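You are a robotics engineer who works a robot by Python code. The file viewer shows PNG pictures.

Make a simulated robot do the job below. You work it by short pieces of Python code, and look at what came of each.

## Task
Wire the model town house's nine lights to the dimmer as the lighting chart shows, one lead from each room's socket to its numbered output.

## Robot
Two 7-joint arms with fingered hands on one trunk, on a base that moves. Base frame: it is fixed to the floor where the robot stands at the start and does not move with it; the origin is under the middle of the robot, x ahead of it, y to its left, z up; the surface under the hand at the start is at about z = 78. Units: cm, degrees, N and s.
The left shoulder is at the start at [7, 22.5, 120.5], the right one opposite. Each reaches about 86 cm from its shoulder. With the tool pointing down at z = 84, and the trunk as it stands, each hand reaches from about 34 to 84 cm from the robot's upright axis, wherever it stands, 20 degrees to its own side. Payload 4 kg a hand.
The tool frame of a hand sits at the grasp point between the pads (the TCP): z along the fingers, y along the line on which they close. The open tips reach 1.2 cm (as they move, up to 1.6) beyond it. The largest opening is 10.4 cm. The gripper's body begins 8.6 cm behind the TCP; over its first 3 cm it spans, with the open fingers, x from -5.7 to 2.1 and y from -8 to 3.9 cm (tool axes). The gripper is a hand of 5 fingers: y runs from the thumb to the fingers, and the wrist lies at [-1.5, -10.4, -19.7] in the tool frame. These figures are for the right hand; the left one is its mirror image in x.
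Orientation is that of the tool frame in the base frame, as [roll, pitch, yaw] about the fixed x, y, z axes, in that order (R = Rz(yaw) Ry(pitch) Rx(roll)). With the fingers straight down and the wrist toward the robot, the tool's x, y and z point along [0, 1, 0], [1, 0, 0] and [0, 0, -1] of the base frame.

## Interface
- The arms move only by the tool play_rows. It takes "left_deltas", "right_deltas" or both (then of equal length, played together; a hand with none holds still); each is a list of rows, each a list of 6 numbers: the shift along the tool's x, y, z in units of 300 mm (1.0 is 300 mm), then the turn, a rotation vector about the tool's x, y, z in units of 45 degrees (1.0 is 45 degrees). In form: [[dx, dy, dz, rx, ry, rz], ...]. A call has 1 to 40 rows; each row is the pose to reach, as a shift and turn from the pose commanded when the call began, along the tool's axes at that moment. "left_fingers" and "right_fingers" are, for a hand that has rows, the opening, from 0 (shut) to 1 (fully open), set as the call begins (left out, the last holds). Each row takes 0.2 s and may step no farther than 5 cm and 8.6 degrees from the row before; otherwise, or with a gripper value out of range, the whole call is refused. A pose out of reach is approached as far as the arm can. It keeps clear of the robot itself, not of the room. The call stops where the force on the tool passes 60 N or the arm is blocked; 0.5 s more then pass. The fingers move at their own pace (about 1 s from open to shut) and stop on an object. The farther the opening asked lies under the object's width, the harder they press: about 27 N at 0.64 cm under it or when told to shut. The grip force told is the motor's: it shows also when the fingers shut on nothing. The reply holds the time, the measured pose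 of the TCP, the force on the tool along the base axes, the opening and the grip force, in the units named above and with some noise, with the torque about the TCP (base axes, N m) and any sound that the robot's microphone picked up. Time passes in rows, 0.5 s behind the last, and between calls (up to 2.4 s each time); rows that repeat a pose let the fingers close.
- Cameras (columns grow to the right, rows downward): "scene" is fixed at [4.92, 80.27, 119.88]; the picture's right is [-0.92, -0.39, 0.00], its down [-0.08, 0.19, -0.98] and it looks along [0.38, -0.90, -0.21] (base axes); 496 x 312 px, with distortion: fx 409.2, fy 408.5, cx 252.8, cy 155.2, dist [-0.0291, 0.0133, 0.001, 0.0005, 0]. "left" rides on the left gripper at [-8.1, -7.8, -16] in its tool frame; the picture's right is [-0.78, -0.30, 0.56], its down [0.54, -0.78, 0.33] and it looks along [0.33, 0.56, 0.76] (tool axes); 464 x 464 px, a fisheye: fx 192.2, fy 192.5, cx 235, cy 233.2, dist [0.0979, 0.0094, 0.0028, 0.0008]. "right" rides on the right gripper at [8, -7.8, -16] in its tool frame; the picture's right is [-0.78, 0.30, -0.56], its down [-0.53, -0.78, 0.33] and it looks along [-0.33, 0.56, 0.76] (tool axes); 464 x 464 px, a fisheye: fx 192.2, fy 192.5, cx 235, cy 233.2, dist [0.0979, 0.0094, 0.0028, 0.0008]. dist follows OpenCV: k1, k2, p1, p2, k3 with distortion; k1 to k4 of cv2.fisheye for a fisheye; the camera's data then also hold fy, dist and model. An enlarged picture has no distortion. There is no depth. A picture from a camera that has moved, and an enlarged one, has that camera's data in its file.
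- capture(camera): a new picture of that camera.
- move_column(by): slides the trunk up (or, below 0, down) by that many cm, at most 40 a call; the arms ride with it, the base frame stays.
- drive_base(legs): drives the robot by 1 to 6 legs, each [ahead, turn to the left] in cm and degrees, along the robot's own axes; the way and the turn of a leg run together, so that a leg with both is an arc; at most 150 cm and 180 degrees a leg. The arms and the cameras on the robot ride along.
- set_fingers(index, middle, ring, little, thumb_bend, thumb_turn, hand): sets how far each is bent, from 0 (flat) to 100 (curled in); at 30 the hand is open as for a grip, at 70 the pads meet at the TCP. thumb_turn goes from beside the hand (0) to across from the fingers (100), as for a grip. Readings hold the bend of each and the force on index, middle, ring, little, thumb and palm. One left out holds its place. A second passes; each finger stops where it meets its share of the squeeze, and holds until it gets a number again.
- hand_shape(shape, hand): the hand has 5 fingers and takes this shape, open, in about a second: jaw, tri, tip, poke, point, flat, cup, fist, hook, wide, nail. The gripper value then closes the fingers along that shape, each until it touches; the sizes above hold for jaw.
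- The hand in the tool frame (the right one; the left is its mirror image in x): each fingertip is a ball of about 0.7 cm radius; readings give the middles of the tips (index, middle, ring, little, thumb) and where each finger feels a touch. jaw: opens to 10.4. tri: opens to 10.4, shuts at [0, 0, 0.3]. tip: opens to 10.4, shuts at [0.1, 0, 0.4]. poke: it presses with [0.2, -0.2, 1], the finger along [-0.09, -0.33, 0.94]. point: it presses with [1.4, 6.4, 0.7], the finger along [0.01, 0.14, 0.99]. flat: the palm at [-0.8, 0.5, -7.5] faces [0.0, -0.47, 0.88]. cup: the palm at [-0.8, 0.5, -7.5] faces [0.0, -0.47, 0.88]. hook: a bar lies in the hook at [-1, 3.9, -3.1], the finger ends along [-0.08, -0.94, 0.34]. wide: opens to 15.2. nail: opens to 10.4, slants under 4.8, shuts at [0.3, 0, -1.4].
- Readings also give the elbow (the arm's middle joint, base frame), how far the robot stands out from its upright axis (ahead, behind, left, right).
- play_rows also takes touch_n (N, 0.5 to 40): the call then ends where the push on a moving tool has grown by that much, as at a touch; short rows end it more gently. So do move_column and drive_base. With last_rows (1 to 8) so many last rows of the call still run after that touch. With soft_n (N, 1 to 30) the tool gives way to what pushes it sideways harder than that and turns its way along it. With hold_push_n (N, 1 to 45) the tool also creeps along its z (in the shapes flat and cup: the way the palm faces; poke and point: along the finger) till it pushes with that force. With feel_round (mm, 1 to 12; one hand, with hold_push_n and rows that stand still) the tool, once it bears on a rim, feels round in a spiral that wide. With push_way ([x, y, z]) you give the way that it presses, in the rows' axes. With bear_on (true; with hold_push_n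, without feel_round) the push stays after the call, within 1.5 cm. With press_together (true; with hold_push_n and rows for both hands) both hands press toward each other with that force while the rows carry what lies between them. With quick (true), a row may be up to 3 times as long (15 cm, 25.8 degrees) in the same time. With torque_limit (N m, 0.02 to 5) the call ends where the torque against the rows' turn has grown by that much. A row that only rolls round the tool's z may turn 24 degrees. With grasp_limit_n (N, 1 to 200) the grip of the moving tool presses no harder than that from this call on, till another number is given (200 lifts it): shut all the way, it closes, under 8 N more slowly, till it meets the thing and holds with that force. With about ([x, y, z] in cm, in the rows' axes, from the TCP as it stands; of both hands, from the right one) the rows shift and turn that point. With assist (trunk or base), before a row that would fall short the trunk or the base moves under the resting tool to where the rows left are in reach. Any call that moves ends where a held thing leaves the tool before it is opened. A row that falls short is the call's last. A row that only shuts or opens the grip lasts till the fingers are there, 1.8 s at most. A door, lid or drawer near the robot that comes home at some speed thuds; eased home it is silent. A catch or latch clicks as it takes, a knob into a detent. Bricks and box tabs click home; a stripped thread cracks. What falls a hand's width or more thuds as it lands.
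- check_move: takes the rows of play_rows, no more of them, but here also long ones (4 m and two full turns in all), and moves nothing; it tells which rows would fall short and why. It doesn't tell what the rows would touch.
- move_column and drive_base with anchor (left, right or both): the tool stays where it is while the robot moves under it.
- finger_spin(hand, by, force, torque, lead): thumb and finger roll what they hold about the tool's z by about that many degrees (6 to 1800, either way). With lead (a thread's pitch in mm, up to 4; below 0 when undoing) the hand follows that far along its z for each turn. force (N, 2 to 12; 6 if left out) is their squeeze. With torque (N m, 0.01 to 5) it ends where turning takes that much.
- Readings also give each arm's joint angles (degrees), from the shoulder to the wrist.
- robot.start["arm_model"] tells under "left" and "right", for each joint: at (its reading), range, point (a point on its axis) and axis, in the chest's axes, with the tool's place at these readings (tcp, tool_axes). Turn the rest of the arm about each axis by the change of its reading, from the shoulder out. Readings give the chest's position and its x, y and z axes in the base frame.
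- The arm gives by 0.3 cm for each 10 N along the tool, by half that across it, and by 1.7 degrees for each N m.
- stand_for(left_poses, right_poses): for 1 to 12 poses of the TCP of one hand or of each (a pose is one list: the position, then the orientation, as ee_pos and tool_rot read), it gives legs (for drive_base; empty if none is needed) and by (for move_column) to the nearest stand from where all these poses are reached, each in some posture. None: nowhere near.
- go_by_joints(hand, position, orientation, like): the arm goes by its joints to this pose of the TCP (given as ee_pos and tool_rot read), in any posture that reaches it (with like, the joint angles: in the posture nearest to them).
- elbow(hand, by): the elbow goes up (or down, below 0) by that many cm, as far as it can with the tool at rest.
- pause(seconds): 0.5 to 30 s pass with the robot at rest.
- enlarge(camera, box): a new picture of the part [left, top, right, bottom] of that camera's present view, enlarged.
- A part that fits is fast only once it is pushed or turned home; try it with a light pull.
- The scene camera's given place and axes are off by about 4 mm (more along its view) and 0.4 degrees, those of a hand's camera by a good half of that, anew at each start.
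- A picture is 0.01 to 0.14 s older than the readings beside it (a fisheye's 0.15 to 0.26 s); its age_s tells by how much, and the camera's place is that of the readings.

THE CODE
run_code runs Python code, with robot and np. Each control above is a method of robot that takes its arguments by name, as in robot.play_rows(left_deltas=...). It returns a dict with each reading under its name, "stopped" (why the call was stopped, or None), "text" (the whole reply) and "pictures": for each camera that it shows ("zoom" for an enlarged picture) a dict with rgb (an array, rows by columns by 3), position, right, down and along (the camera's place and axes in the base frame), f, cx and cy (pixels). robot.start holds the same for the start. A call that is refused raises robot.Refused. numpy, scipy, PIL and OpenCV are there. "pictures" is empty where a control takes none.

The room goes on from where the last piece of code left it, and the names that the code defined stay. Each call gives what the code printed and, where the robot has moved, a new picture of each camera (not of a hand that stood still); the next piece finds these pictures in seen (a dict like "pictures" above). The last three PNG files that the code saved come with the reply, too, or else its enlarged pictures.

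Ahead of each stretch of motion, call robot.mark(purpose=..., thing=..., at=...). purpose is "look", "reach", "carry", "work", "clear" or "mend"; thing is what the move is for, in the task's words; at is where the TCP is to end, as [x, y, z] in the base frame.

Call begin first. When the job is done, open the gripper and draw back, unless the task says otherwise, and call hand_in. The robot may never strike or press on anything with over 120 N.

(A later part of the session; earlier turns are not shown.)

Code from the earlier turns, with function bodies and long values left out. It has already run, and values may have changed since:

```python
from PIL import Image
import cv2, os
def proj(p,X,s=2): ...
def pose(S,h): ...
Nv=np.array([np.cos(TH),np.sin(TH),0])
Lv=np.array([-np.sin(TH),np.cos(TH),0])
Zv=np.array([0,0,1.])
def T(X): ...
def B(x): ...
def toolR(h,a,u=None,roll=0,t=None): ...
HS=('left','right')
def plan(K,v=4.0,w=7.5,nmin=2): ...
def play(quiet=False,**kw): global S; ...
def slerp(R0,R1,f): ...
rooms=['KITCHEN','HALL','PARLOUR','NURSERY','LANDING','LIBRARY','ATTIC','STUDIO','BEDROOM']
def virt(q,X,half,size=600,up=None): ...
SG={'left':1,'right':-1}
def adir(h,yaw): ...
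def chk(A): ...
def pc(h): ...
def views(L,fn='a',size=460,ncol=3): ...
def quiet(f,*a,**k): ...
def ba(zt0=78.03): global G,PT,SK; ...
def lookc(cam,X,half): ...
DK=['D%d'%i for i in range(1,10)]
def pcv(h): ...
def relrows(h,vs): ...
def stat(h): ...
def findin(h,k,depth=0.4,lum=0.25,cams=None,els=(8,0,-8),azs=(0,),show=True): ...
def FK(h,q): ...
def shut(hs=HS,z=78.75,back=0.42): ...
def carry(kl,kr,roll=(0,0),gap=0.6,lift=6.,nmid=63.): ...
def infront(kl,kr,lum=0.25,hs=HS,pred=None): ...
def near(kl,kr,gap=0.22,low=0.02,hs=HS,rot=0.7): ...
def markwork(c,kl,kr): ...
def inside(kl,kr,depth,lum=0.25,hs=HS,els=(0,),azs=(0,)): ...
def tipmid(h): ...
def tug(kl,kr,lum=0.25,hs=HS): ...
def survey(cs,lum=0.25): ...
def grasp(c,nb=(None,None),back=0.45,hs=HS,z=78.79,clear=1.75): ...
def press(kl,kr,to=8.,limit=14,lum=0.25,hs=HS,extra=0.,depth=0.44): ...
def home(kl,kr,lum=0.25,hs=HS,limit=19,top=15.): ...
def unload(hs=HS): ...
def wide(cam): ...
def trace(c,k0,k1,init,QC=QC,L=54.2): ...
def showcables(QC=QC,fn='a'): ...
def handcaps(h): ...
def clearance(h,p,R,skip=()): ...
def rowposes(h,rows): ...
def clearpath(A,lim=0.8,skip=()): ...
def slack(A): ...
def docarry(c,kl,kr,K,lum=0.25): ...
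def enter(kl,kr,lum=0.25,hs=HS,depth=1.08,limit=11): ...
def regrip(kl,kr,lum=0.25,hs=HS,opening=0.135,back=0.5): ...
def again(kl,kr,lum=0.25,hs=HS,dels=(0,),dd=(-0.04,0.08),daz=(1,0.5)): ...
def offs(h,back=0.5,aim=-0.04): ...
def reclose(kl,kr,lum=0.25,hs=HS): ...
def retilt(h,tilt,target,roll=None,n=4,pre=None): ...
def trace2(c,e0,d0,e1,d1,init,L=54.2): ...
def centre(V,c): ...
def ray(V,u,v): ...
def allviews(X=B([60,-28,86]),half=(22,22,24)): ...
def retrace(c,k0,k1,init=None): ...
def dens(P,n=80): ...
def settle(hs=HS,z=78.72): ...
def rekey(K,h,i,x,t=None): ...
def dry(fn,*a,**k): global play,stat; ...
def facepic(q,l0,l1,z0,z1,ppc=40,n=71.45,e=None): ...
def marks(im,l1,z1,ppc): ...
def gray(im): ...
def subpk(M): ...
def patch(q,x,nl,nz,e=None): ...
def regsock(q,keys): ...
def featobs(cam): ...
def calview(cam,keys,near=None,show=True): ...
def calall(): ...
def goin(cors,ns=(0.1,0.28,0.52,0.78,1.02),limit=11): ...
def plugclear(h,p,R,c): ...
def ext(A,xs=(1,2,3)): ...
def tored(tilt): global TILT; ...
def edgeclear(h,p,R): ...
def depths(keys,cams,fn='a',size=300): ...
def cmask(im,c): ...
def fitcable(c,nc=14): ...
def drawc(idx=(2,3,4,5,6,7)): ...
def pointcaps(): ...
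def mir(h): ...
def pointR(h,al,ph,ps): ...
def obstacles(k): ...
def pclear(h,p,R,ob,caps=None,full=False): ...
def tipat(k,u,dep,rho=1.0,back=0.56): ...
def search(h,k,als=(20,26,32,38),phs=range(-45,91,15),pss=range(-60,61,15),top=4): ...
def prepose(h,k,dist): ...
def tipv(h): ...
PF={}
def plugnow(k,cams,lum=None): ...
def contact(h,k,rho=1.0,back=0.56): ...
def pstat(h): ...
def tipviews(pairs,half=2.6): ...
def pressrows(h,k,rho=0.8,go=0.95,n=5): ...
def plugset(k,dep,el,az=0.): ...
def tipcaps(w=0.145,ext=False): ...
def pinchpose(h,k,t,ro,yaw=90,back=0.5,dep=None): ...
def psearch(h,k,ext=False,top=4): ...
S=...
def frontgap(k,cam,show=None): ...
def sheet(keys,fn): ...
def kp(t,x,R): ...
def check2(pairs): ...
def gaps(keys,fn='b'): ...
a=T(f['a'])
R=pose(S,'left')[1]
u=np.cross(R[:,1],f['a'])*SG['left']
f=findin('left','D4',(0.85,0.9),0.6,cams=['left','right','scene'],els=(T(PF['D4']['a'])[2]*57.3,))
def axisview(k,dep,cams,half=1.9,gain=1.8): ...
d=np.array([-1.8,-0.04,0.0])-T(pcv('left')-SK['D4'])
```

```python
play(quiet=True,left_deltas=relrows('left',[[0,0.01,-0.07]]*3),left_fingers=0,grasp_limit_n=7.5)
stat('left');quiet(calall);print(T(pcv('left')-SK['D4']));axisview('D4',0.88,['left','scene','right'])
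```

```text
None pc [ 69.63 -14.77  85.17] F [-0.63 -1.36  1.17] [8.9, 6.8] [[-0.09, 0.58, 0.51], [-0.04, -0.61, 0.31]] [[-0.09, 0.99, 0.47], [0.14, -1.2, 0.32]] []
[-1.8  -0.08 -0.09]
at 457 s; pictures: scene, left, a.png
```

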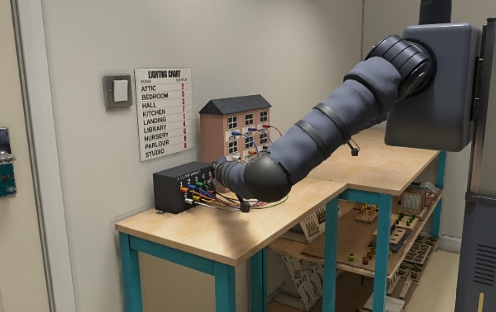

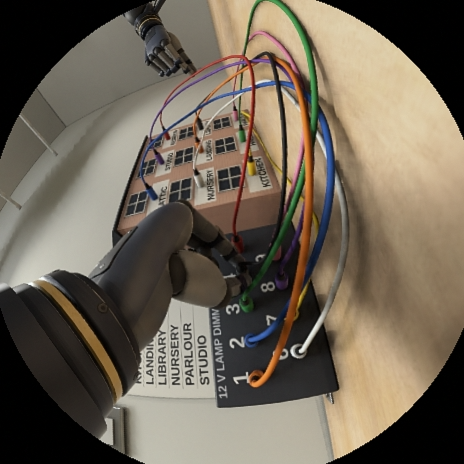

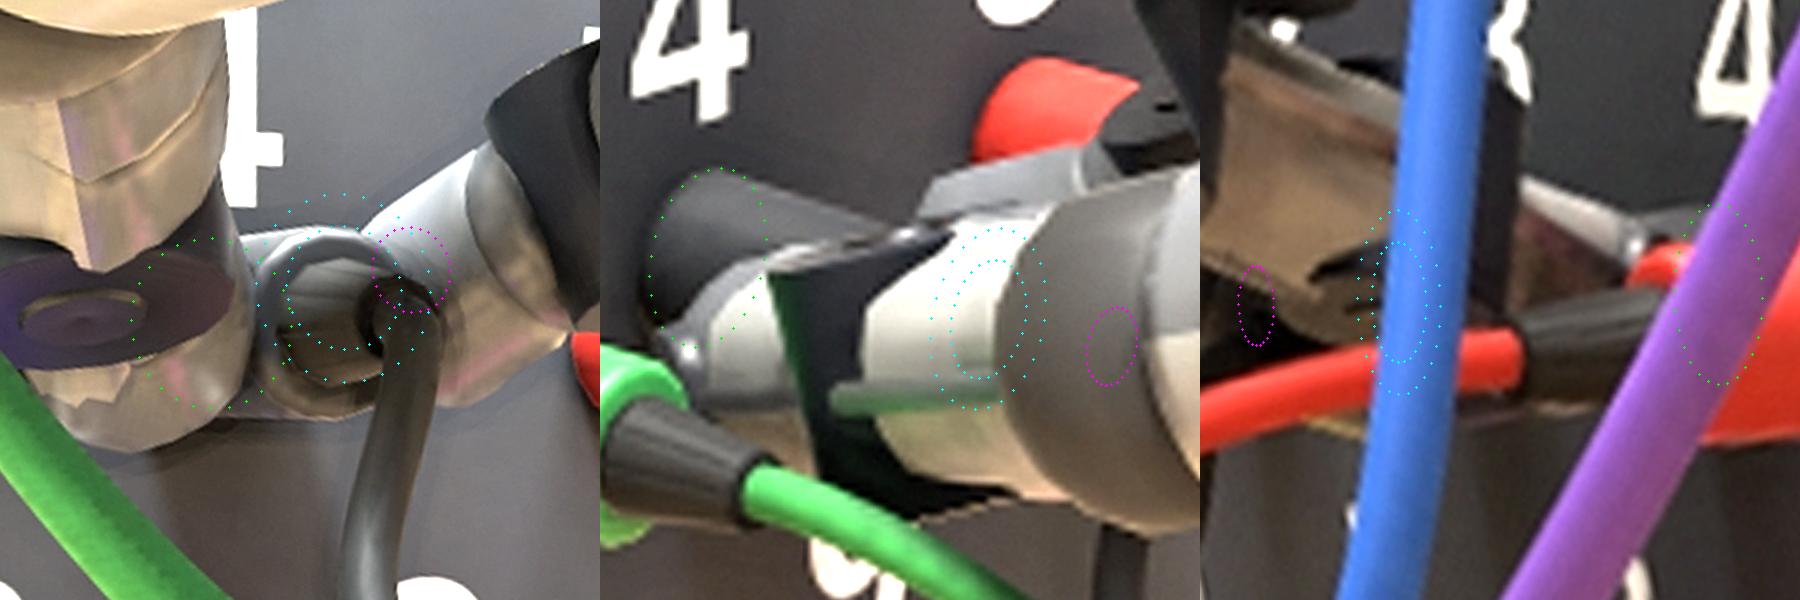

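```python
robot.mark(purpose='work',thing='press the black plug home in output 4',at=(pose(S,'left')[0]+0.3*Nv+0.15*Zv).tolist())
play(quiet=True,left_deltas=relrows('left',[[0.08,0,0.11],[0.28,0.0,0.19],[0.56,0.02,0.21],[0.85,0.04,0.21],[0.85,0.04,0.21]]),grasp_limit_n=12)
stat('left');quiet(calall);print(T(pcv('left')-SK['D4']));axisview('D4',1.0,['left','scene','right']);gaps(['D2','D3','D4','D5'])
```

```text
None pc [ 69.82 -14.94  85.35] F [-11.33  -0.16   1.4 ] [13.6, 14.0] [[-0.16, 0.46, 0.48], [-0.08, -0.65, 0.28]] [[-0.09, 0.97, 0.43], [-0.03, -1.16, 0.34]] []
[-1.62 -0.12  0.04]
at 458 s; pictures: scene, a.png, b.png
```

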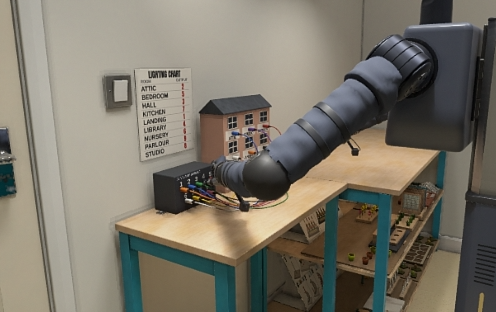

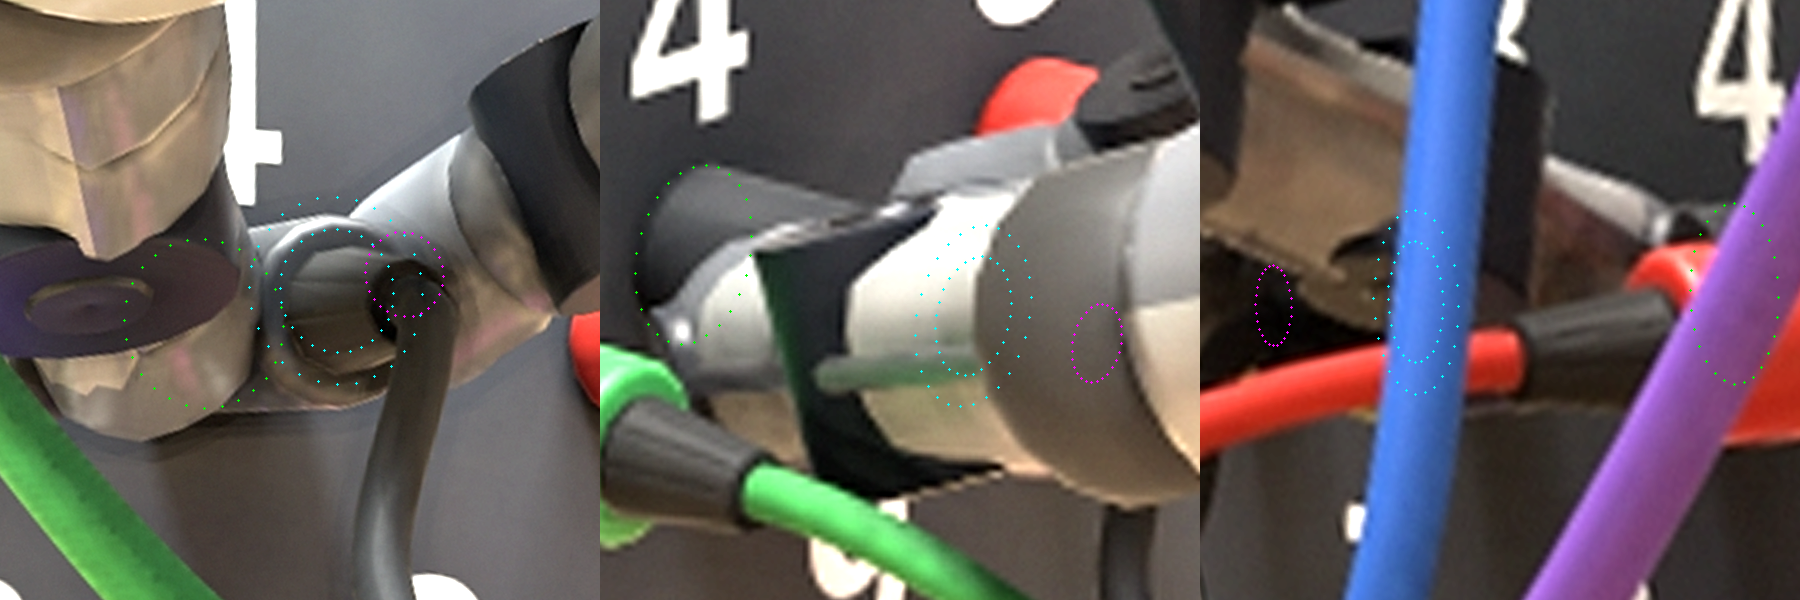

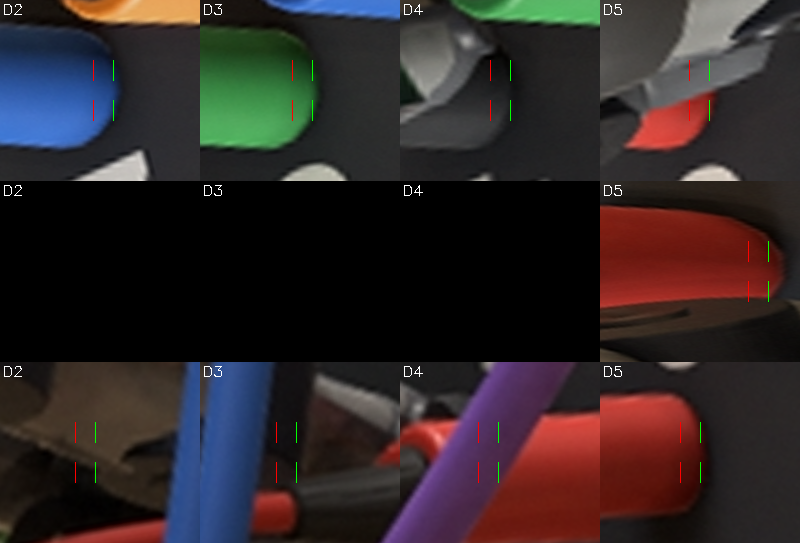

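```python
play(quiet=True,left_deltas=relrows('left',[[0.05,0.02,0.07],[0.16,0.04,0.11],[0.16,0.04,0.11]]),grasp_limit_n=12.5)
stat('left');quiet(calall);print(T(pcv('left')-SK['D4']));axisview('D4',1.0,['left','scene','right']);gaps(['D2','D3','D4','D5'])
```

```text
None pc [ 70.03 -14.87  85.46] F [-12.25  -1.33   1.2 ] [15.1, 14.2] [[-0.03, 0.5, 0.5], [-0.01, -0.72, 0.33]] [[-0.09, 0.97, 0.43], [-0.04, -1.16, 0.36]] []
[-1.44 -0.12  0.19]
at 459 s; pictures: scene, a.png, b.png
```

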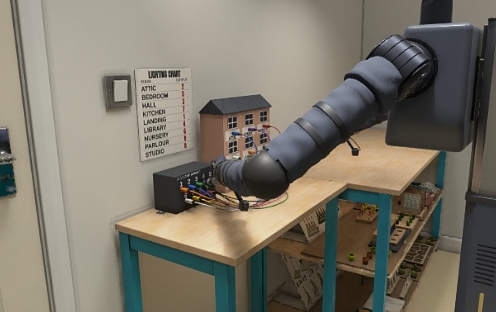

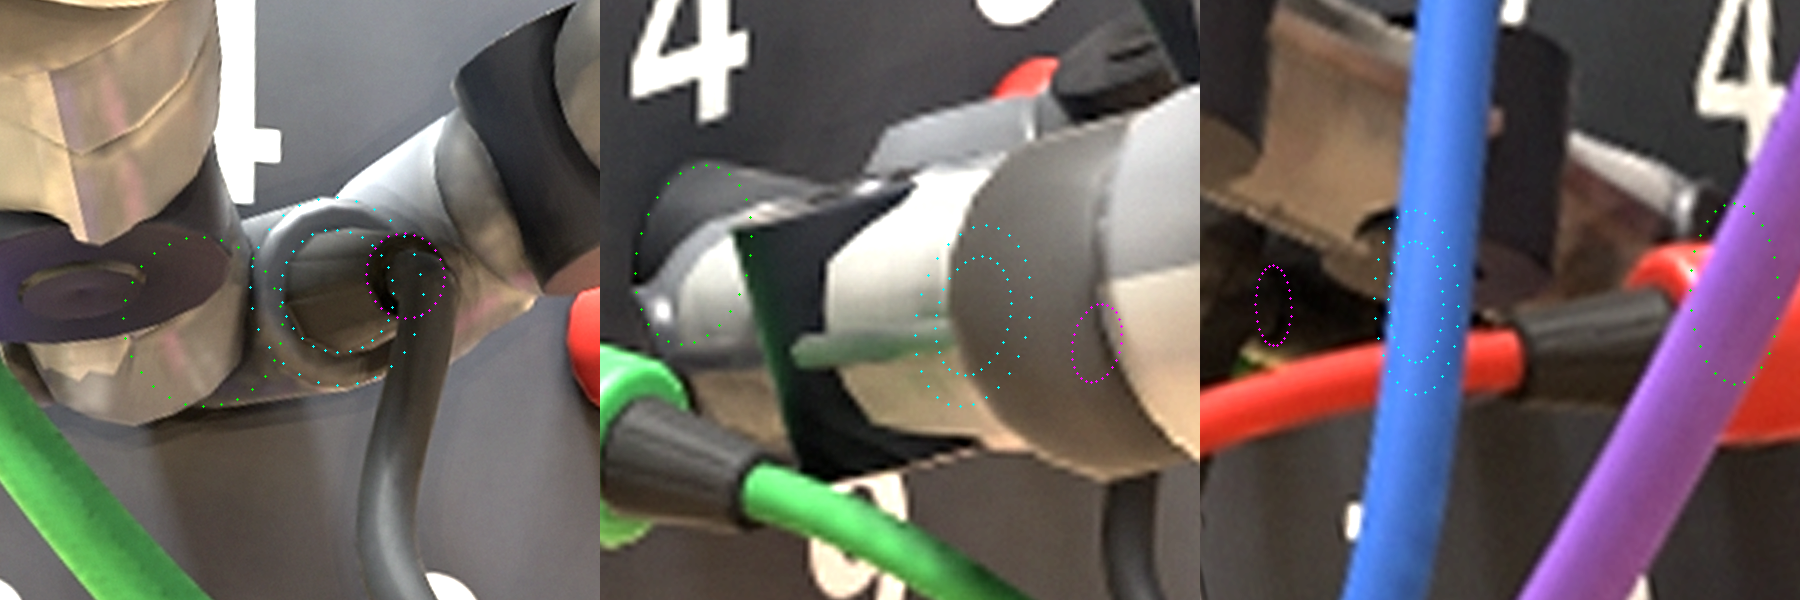

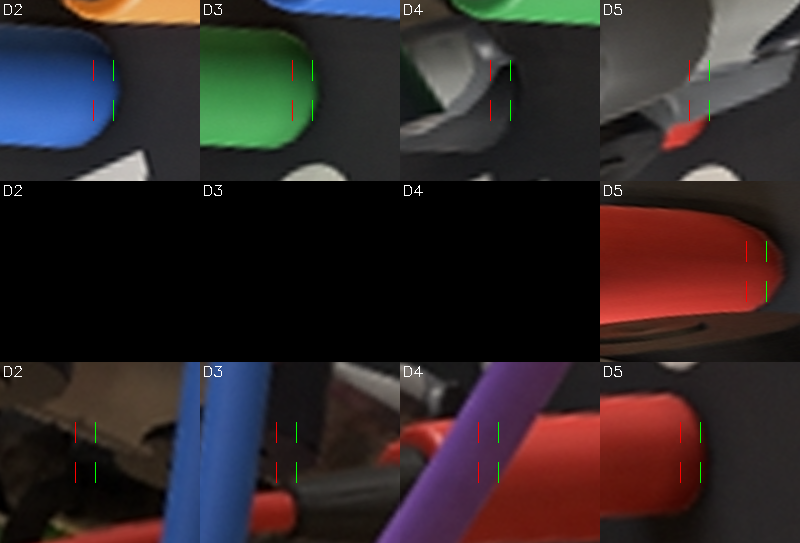

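```python
Rl,Rr=pose(S,'left')[1],pose(S,'right')[1];c0=T(pc('left'));c1=T(pc('right'))
RlE=toolR('left',adir('left',80),roll=11,t=58);RrE=toolR('right',adir('right',80),roll=8,t=56)
A1={'left_deltas':relrows('left',[[-0.45,0,0],[-0.85,0,0.05],[-1.6,0.1,0.65],[-3.0,0.3,1.9],[-4.8,0.7,3.5]])}
ob=obstacles('D4');print([pclear('left',p+0.7*Nv,R,ob,tipcaps(0.135))[:2] for p,R in rowposes('left',A1['left_deltas'])])
if chk(A1):
    robot.mark(purpose='clear',thing='black plug in output 4',at=rowposes('left',A1['left_deltas'])[-1][0].tolist())
    play(quiet=True,**A1,left_fingers=0.135);stat('left')
    quiet(calall);gaps(DK,'a')
    c0=T(pc('left'))
    K={'left':[kp(0.45,c0+[-5,3.5,4.5],slerp(Rl,RlE,0.5)),kp(1,[53,-3,99],RlE)],'right':[kp(0.45,c1+[-3.2,-1.2,4.5],slerp(Rr,RrE,0.5)),kp(1,[53,-61,99],RrE)]}
    A=plan(K,v=3.5,w=8.3);chk(A)
    for h in HS:print(h,[pclear(h,p,R,ob,tipcaps(1.0))[:2] for p,R in rowposes(h,A[h+'_deltas'])])
```

```text
[(-0.04, 'D5'), (0.12, 'D5'), (0.67, 'green'), (1.59, 'D3'), (2.92, 'green')]
5 rows; every row is in reach
None pc [ 65.75 -13.97  89.15] F [-0.41  0.64 -0.3 ] [0.0, 0.1] [] [[-0.04, 1.49, 0.34], [-0.07, -1.48, 0.33]] []
9 rows; every row is in reach
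left [(3.0, 'blue'), (4.61, 'blue'), (6.33, 'orange'), (8.21, 'orange'), (10.32, 'orange'), (12.71, 'face'), (14.58, 'face'), (15.99, 'face'), (16.56, 'face')]
right [(4.3, 'black'), (5.04, 'red'), (5.72, 'red'), (6.58, 'red'), (7.53, 'red'), (8.78, 'red'), (10.07, 'red'), (11.09, 'red'), (11.49, 'red')]
at 460 s; pictures: scene, left, a.png
```

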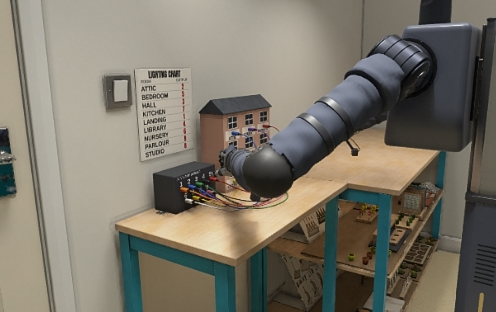

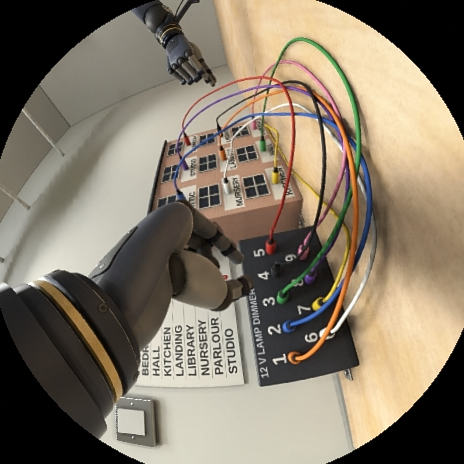

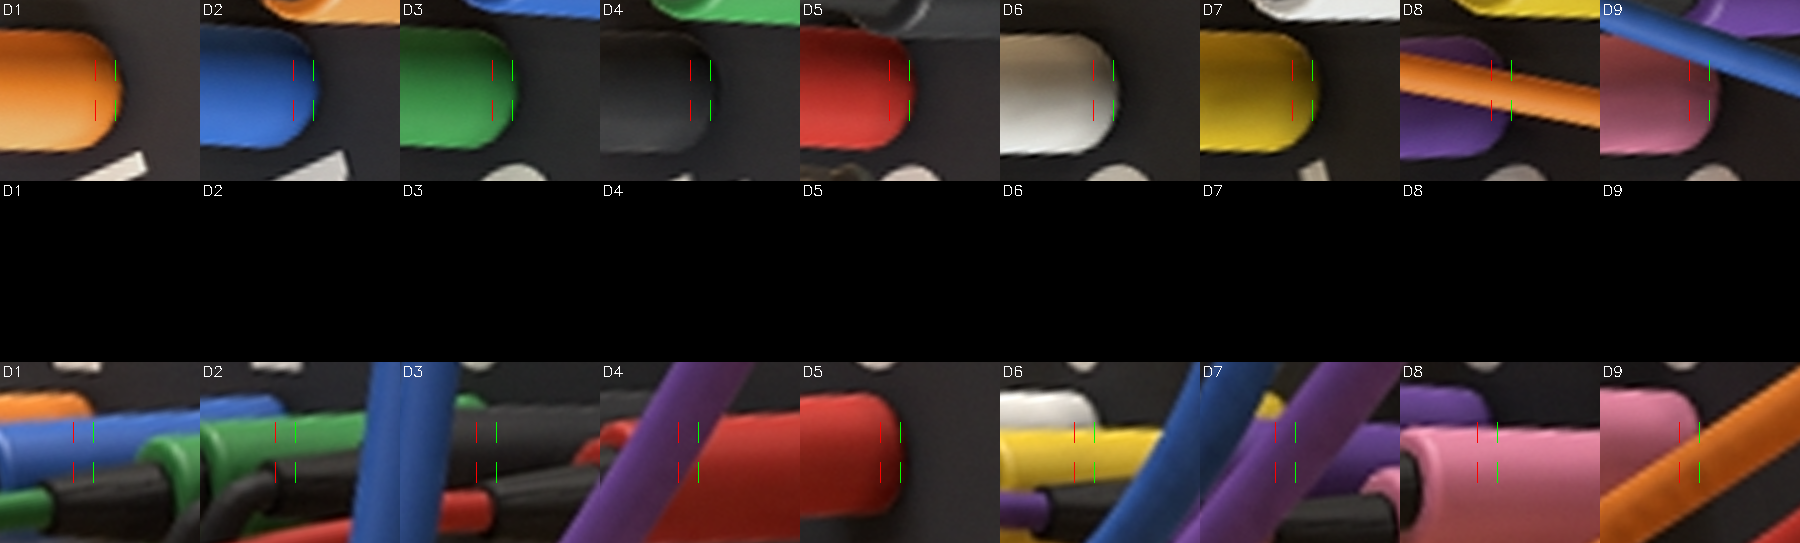

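```python
robot.mark(purpose='clear',thing='hands clear of the house, dimmer and leads',at=K['left'][-1][1].tolist())
play(quiet=True,**A,left_fingers=1.0,right_fingers=1.0)
for h in HS:stat(h)
quiet(calall)
chart=robot.enlarge(camera='scene',box=[100,62,225,168])['pictures']['zoom']['rgb']
Image.fromarray(chart).resize((chart.shape[1]*2,chart.shape[0]*2),Image.LANCZOS).save('b.png')
views([('left',B([69,-11.5,83.5]),10),('scene',B([66,-26,87]),27),('right',B([69,-41,89.5]),15)],fn='a',size=640)
gaps(rooms,'c')
```

```text
None pc [53.21 -2.87 98.82] F [-0.25  0.87  0.2 ] [0.0, 0.0] [] [[-0.04, 5.74, 0.28], [0.06, -5.96, 0.28]] []
None pc [ 53.16 -60.79  99.15] F [ 0.3   0.66 -0.4 ] [0.1, 0.0] [] [[0.04, 5.46, 0.44], [-0.05, -5.91, 0.11]] []
at 471 s; pictures: scene, right, left, b.png, a.png, c.png
```

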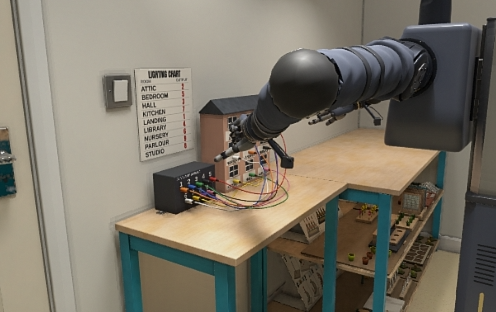

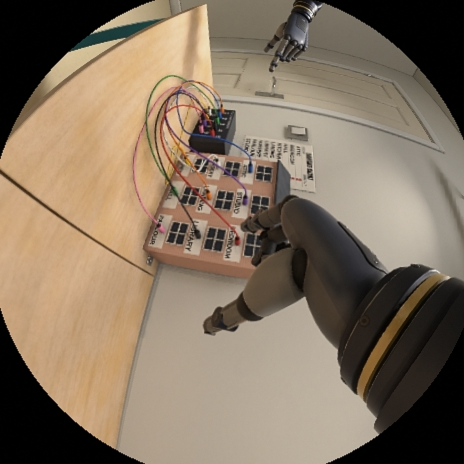

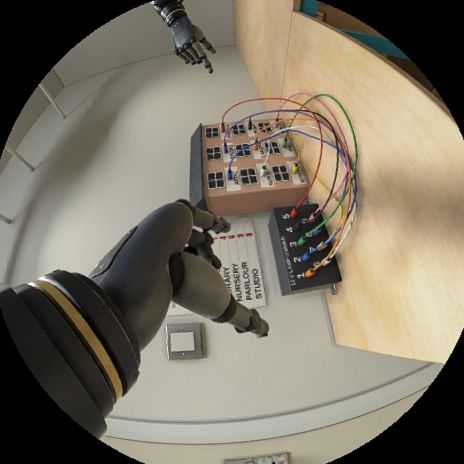

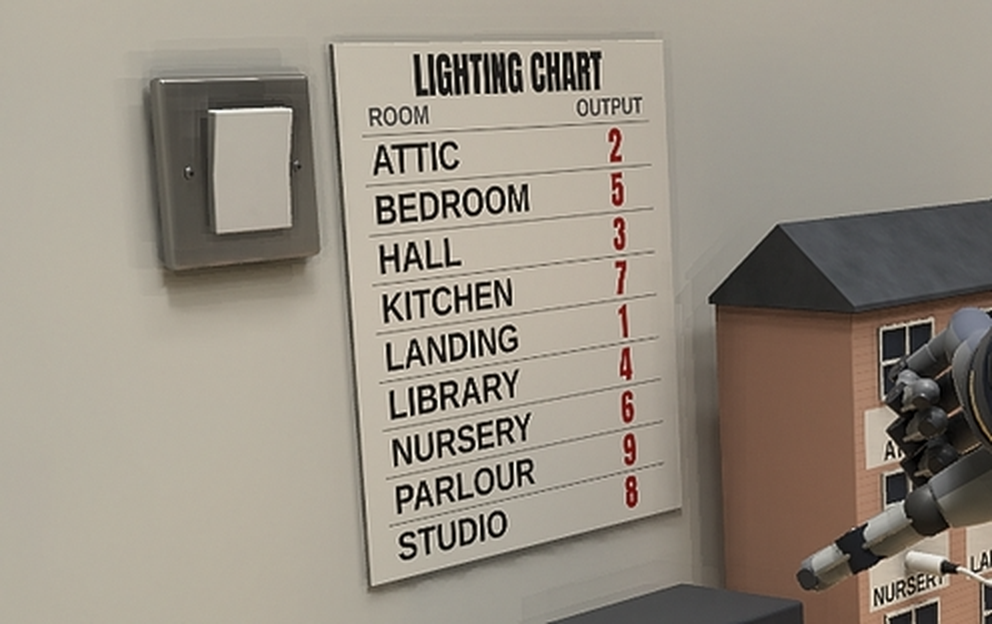

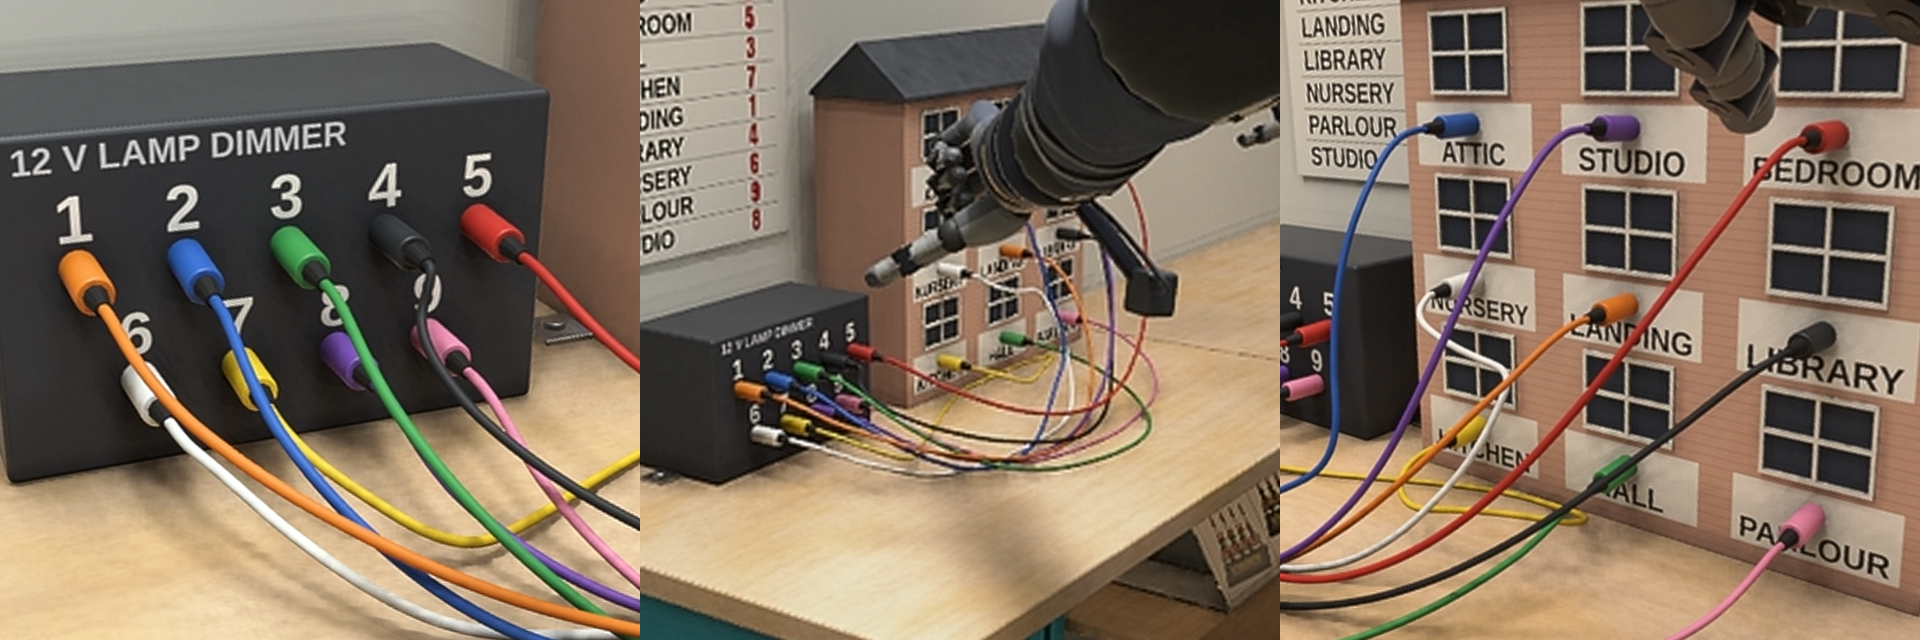

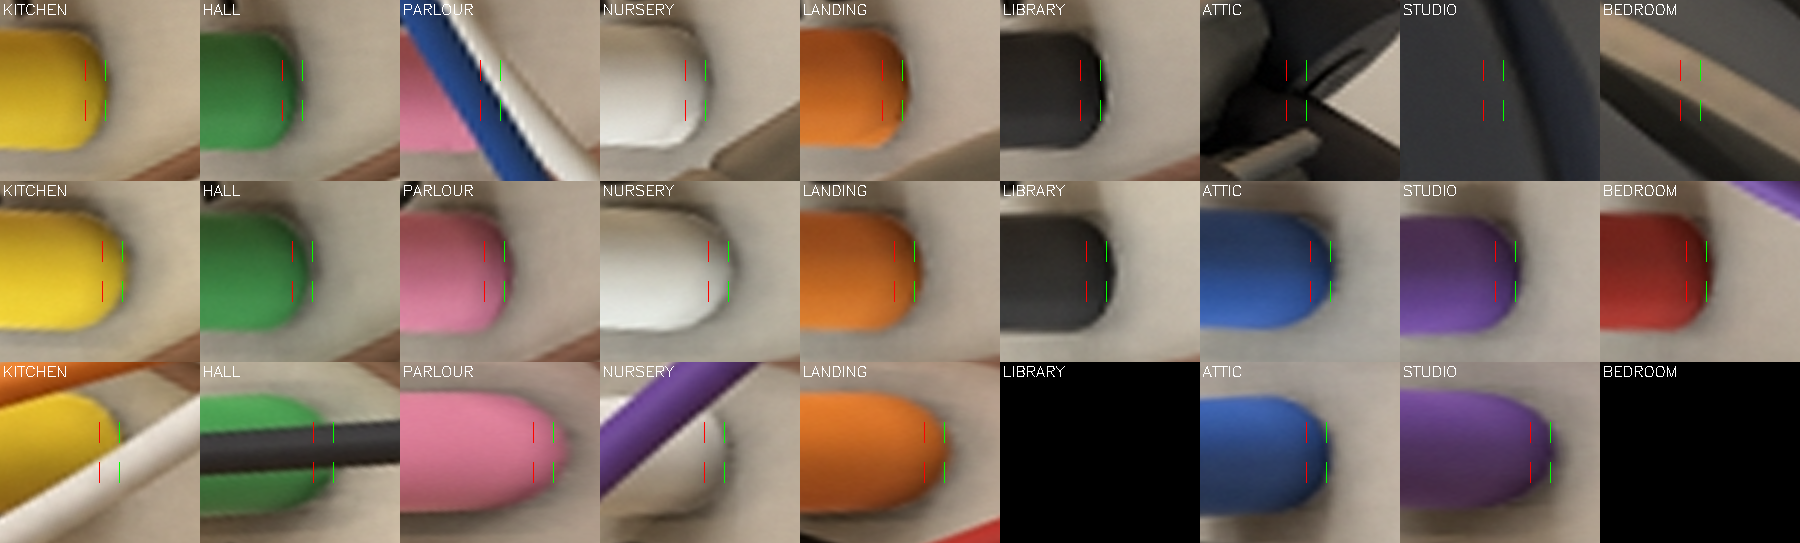

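Request:
hand_in()

```text
Handed in.
```

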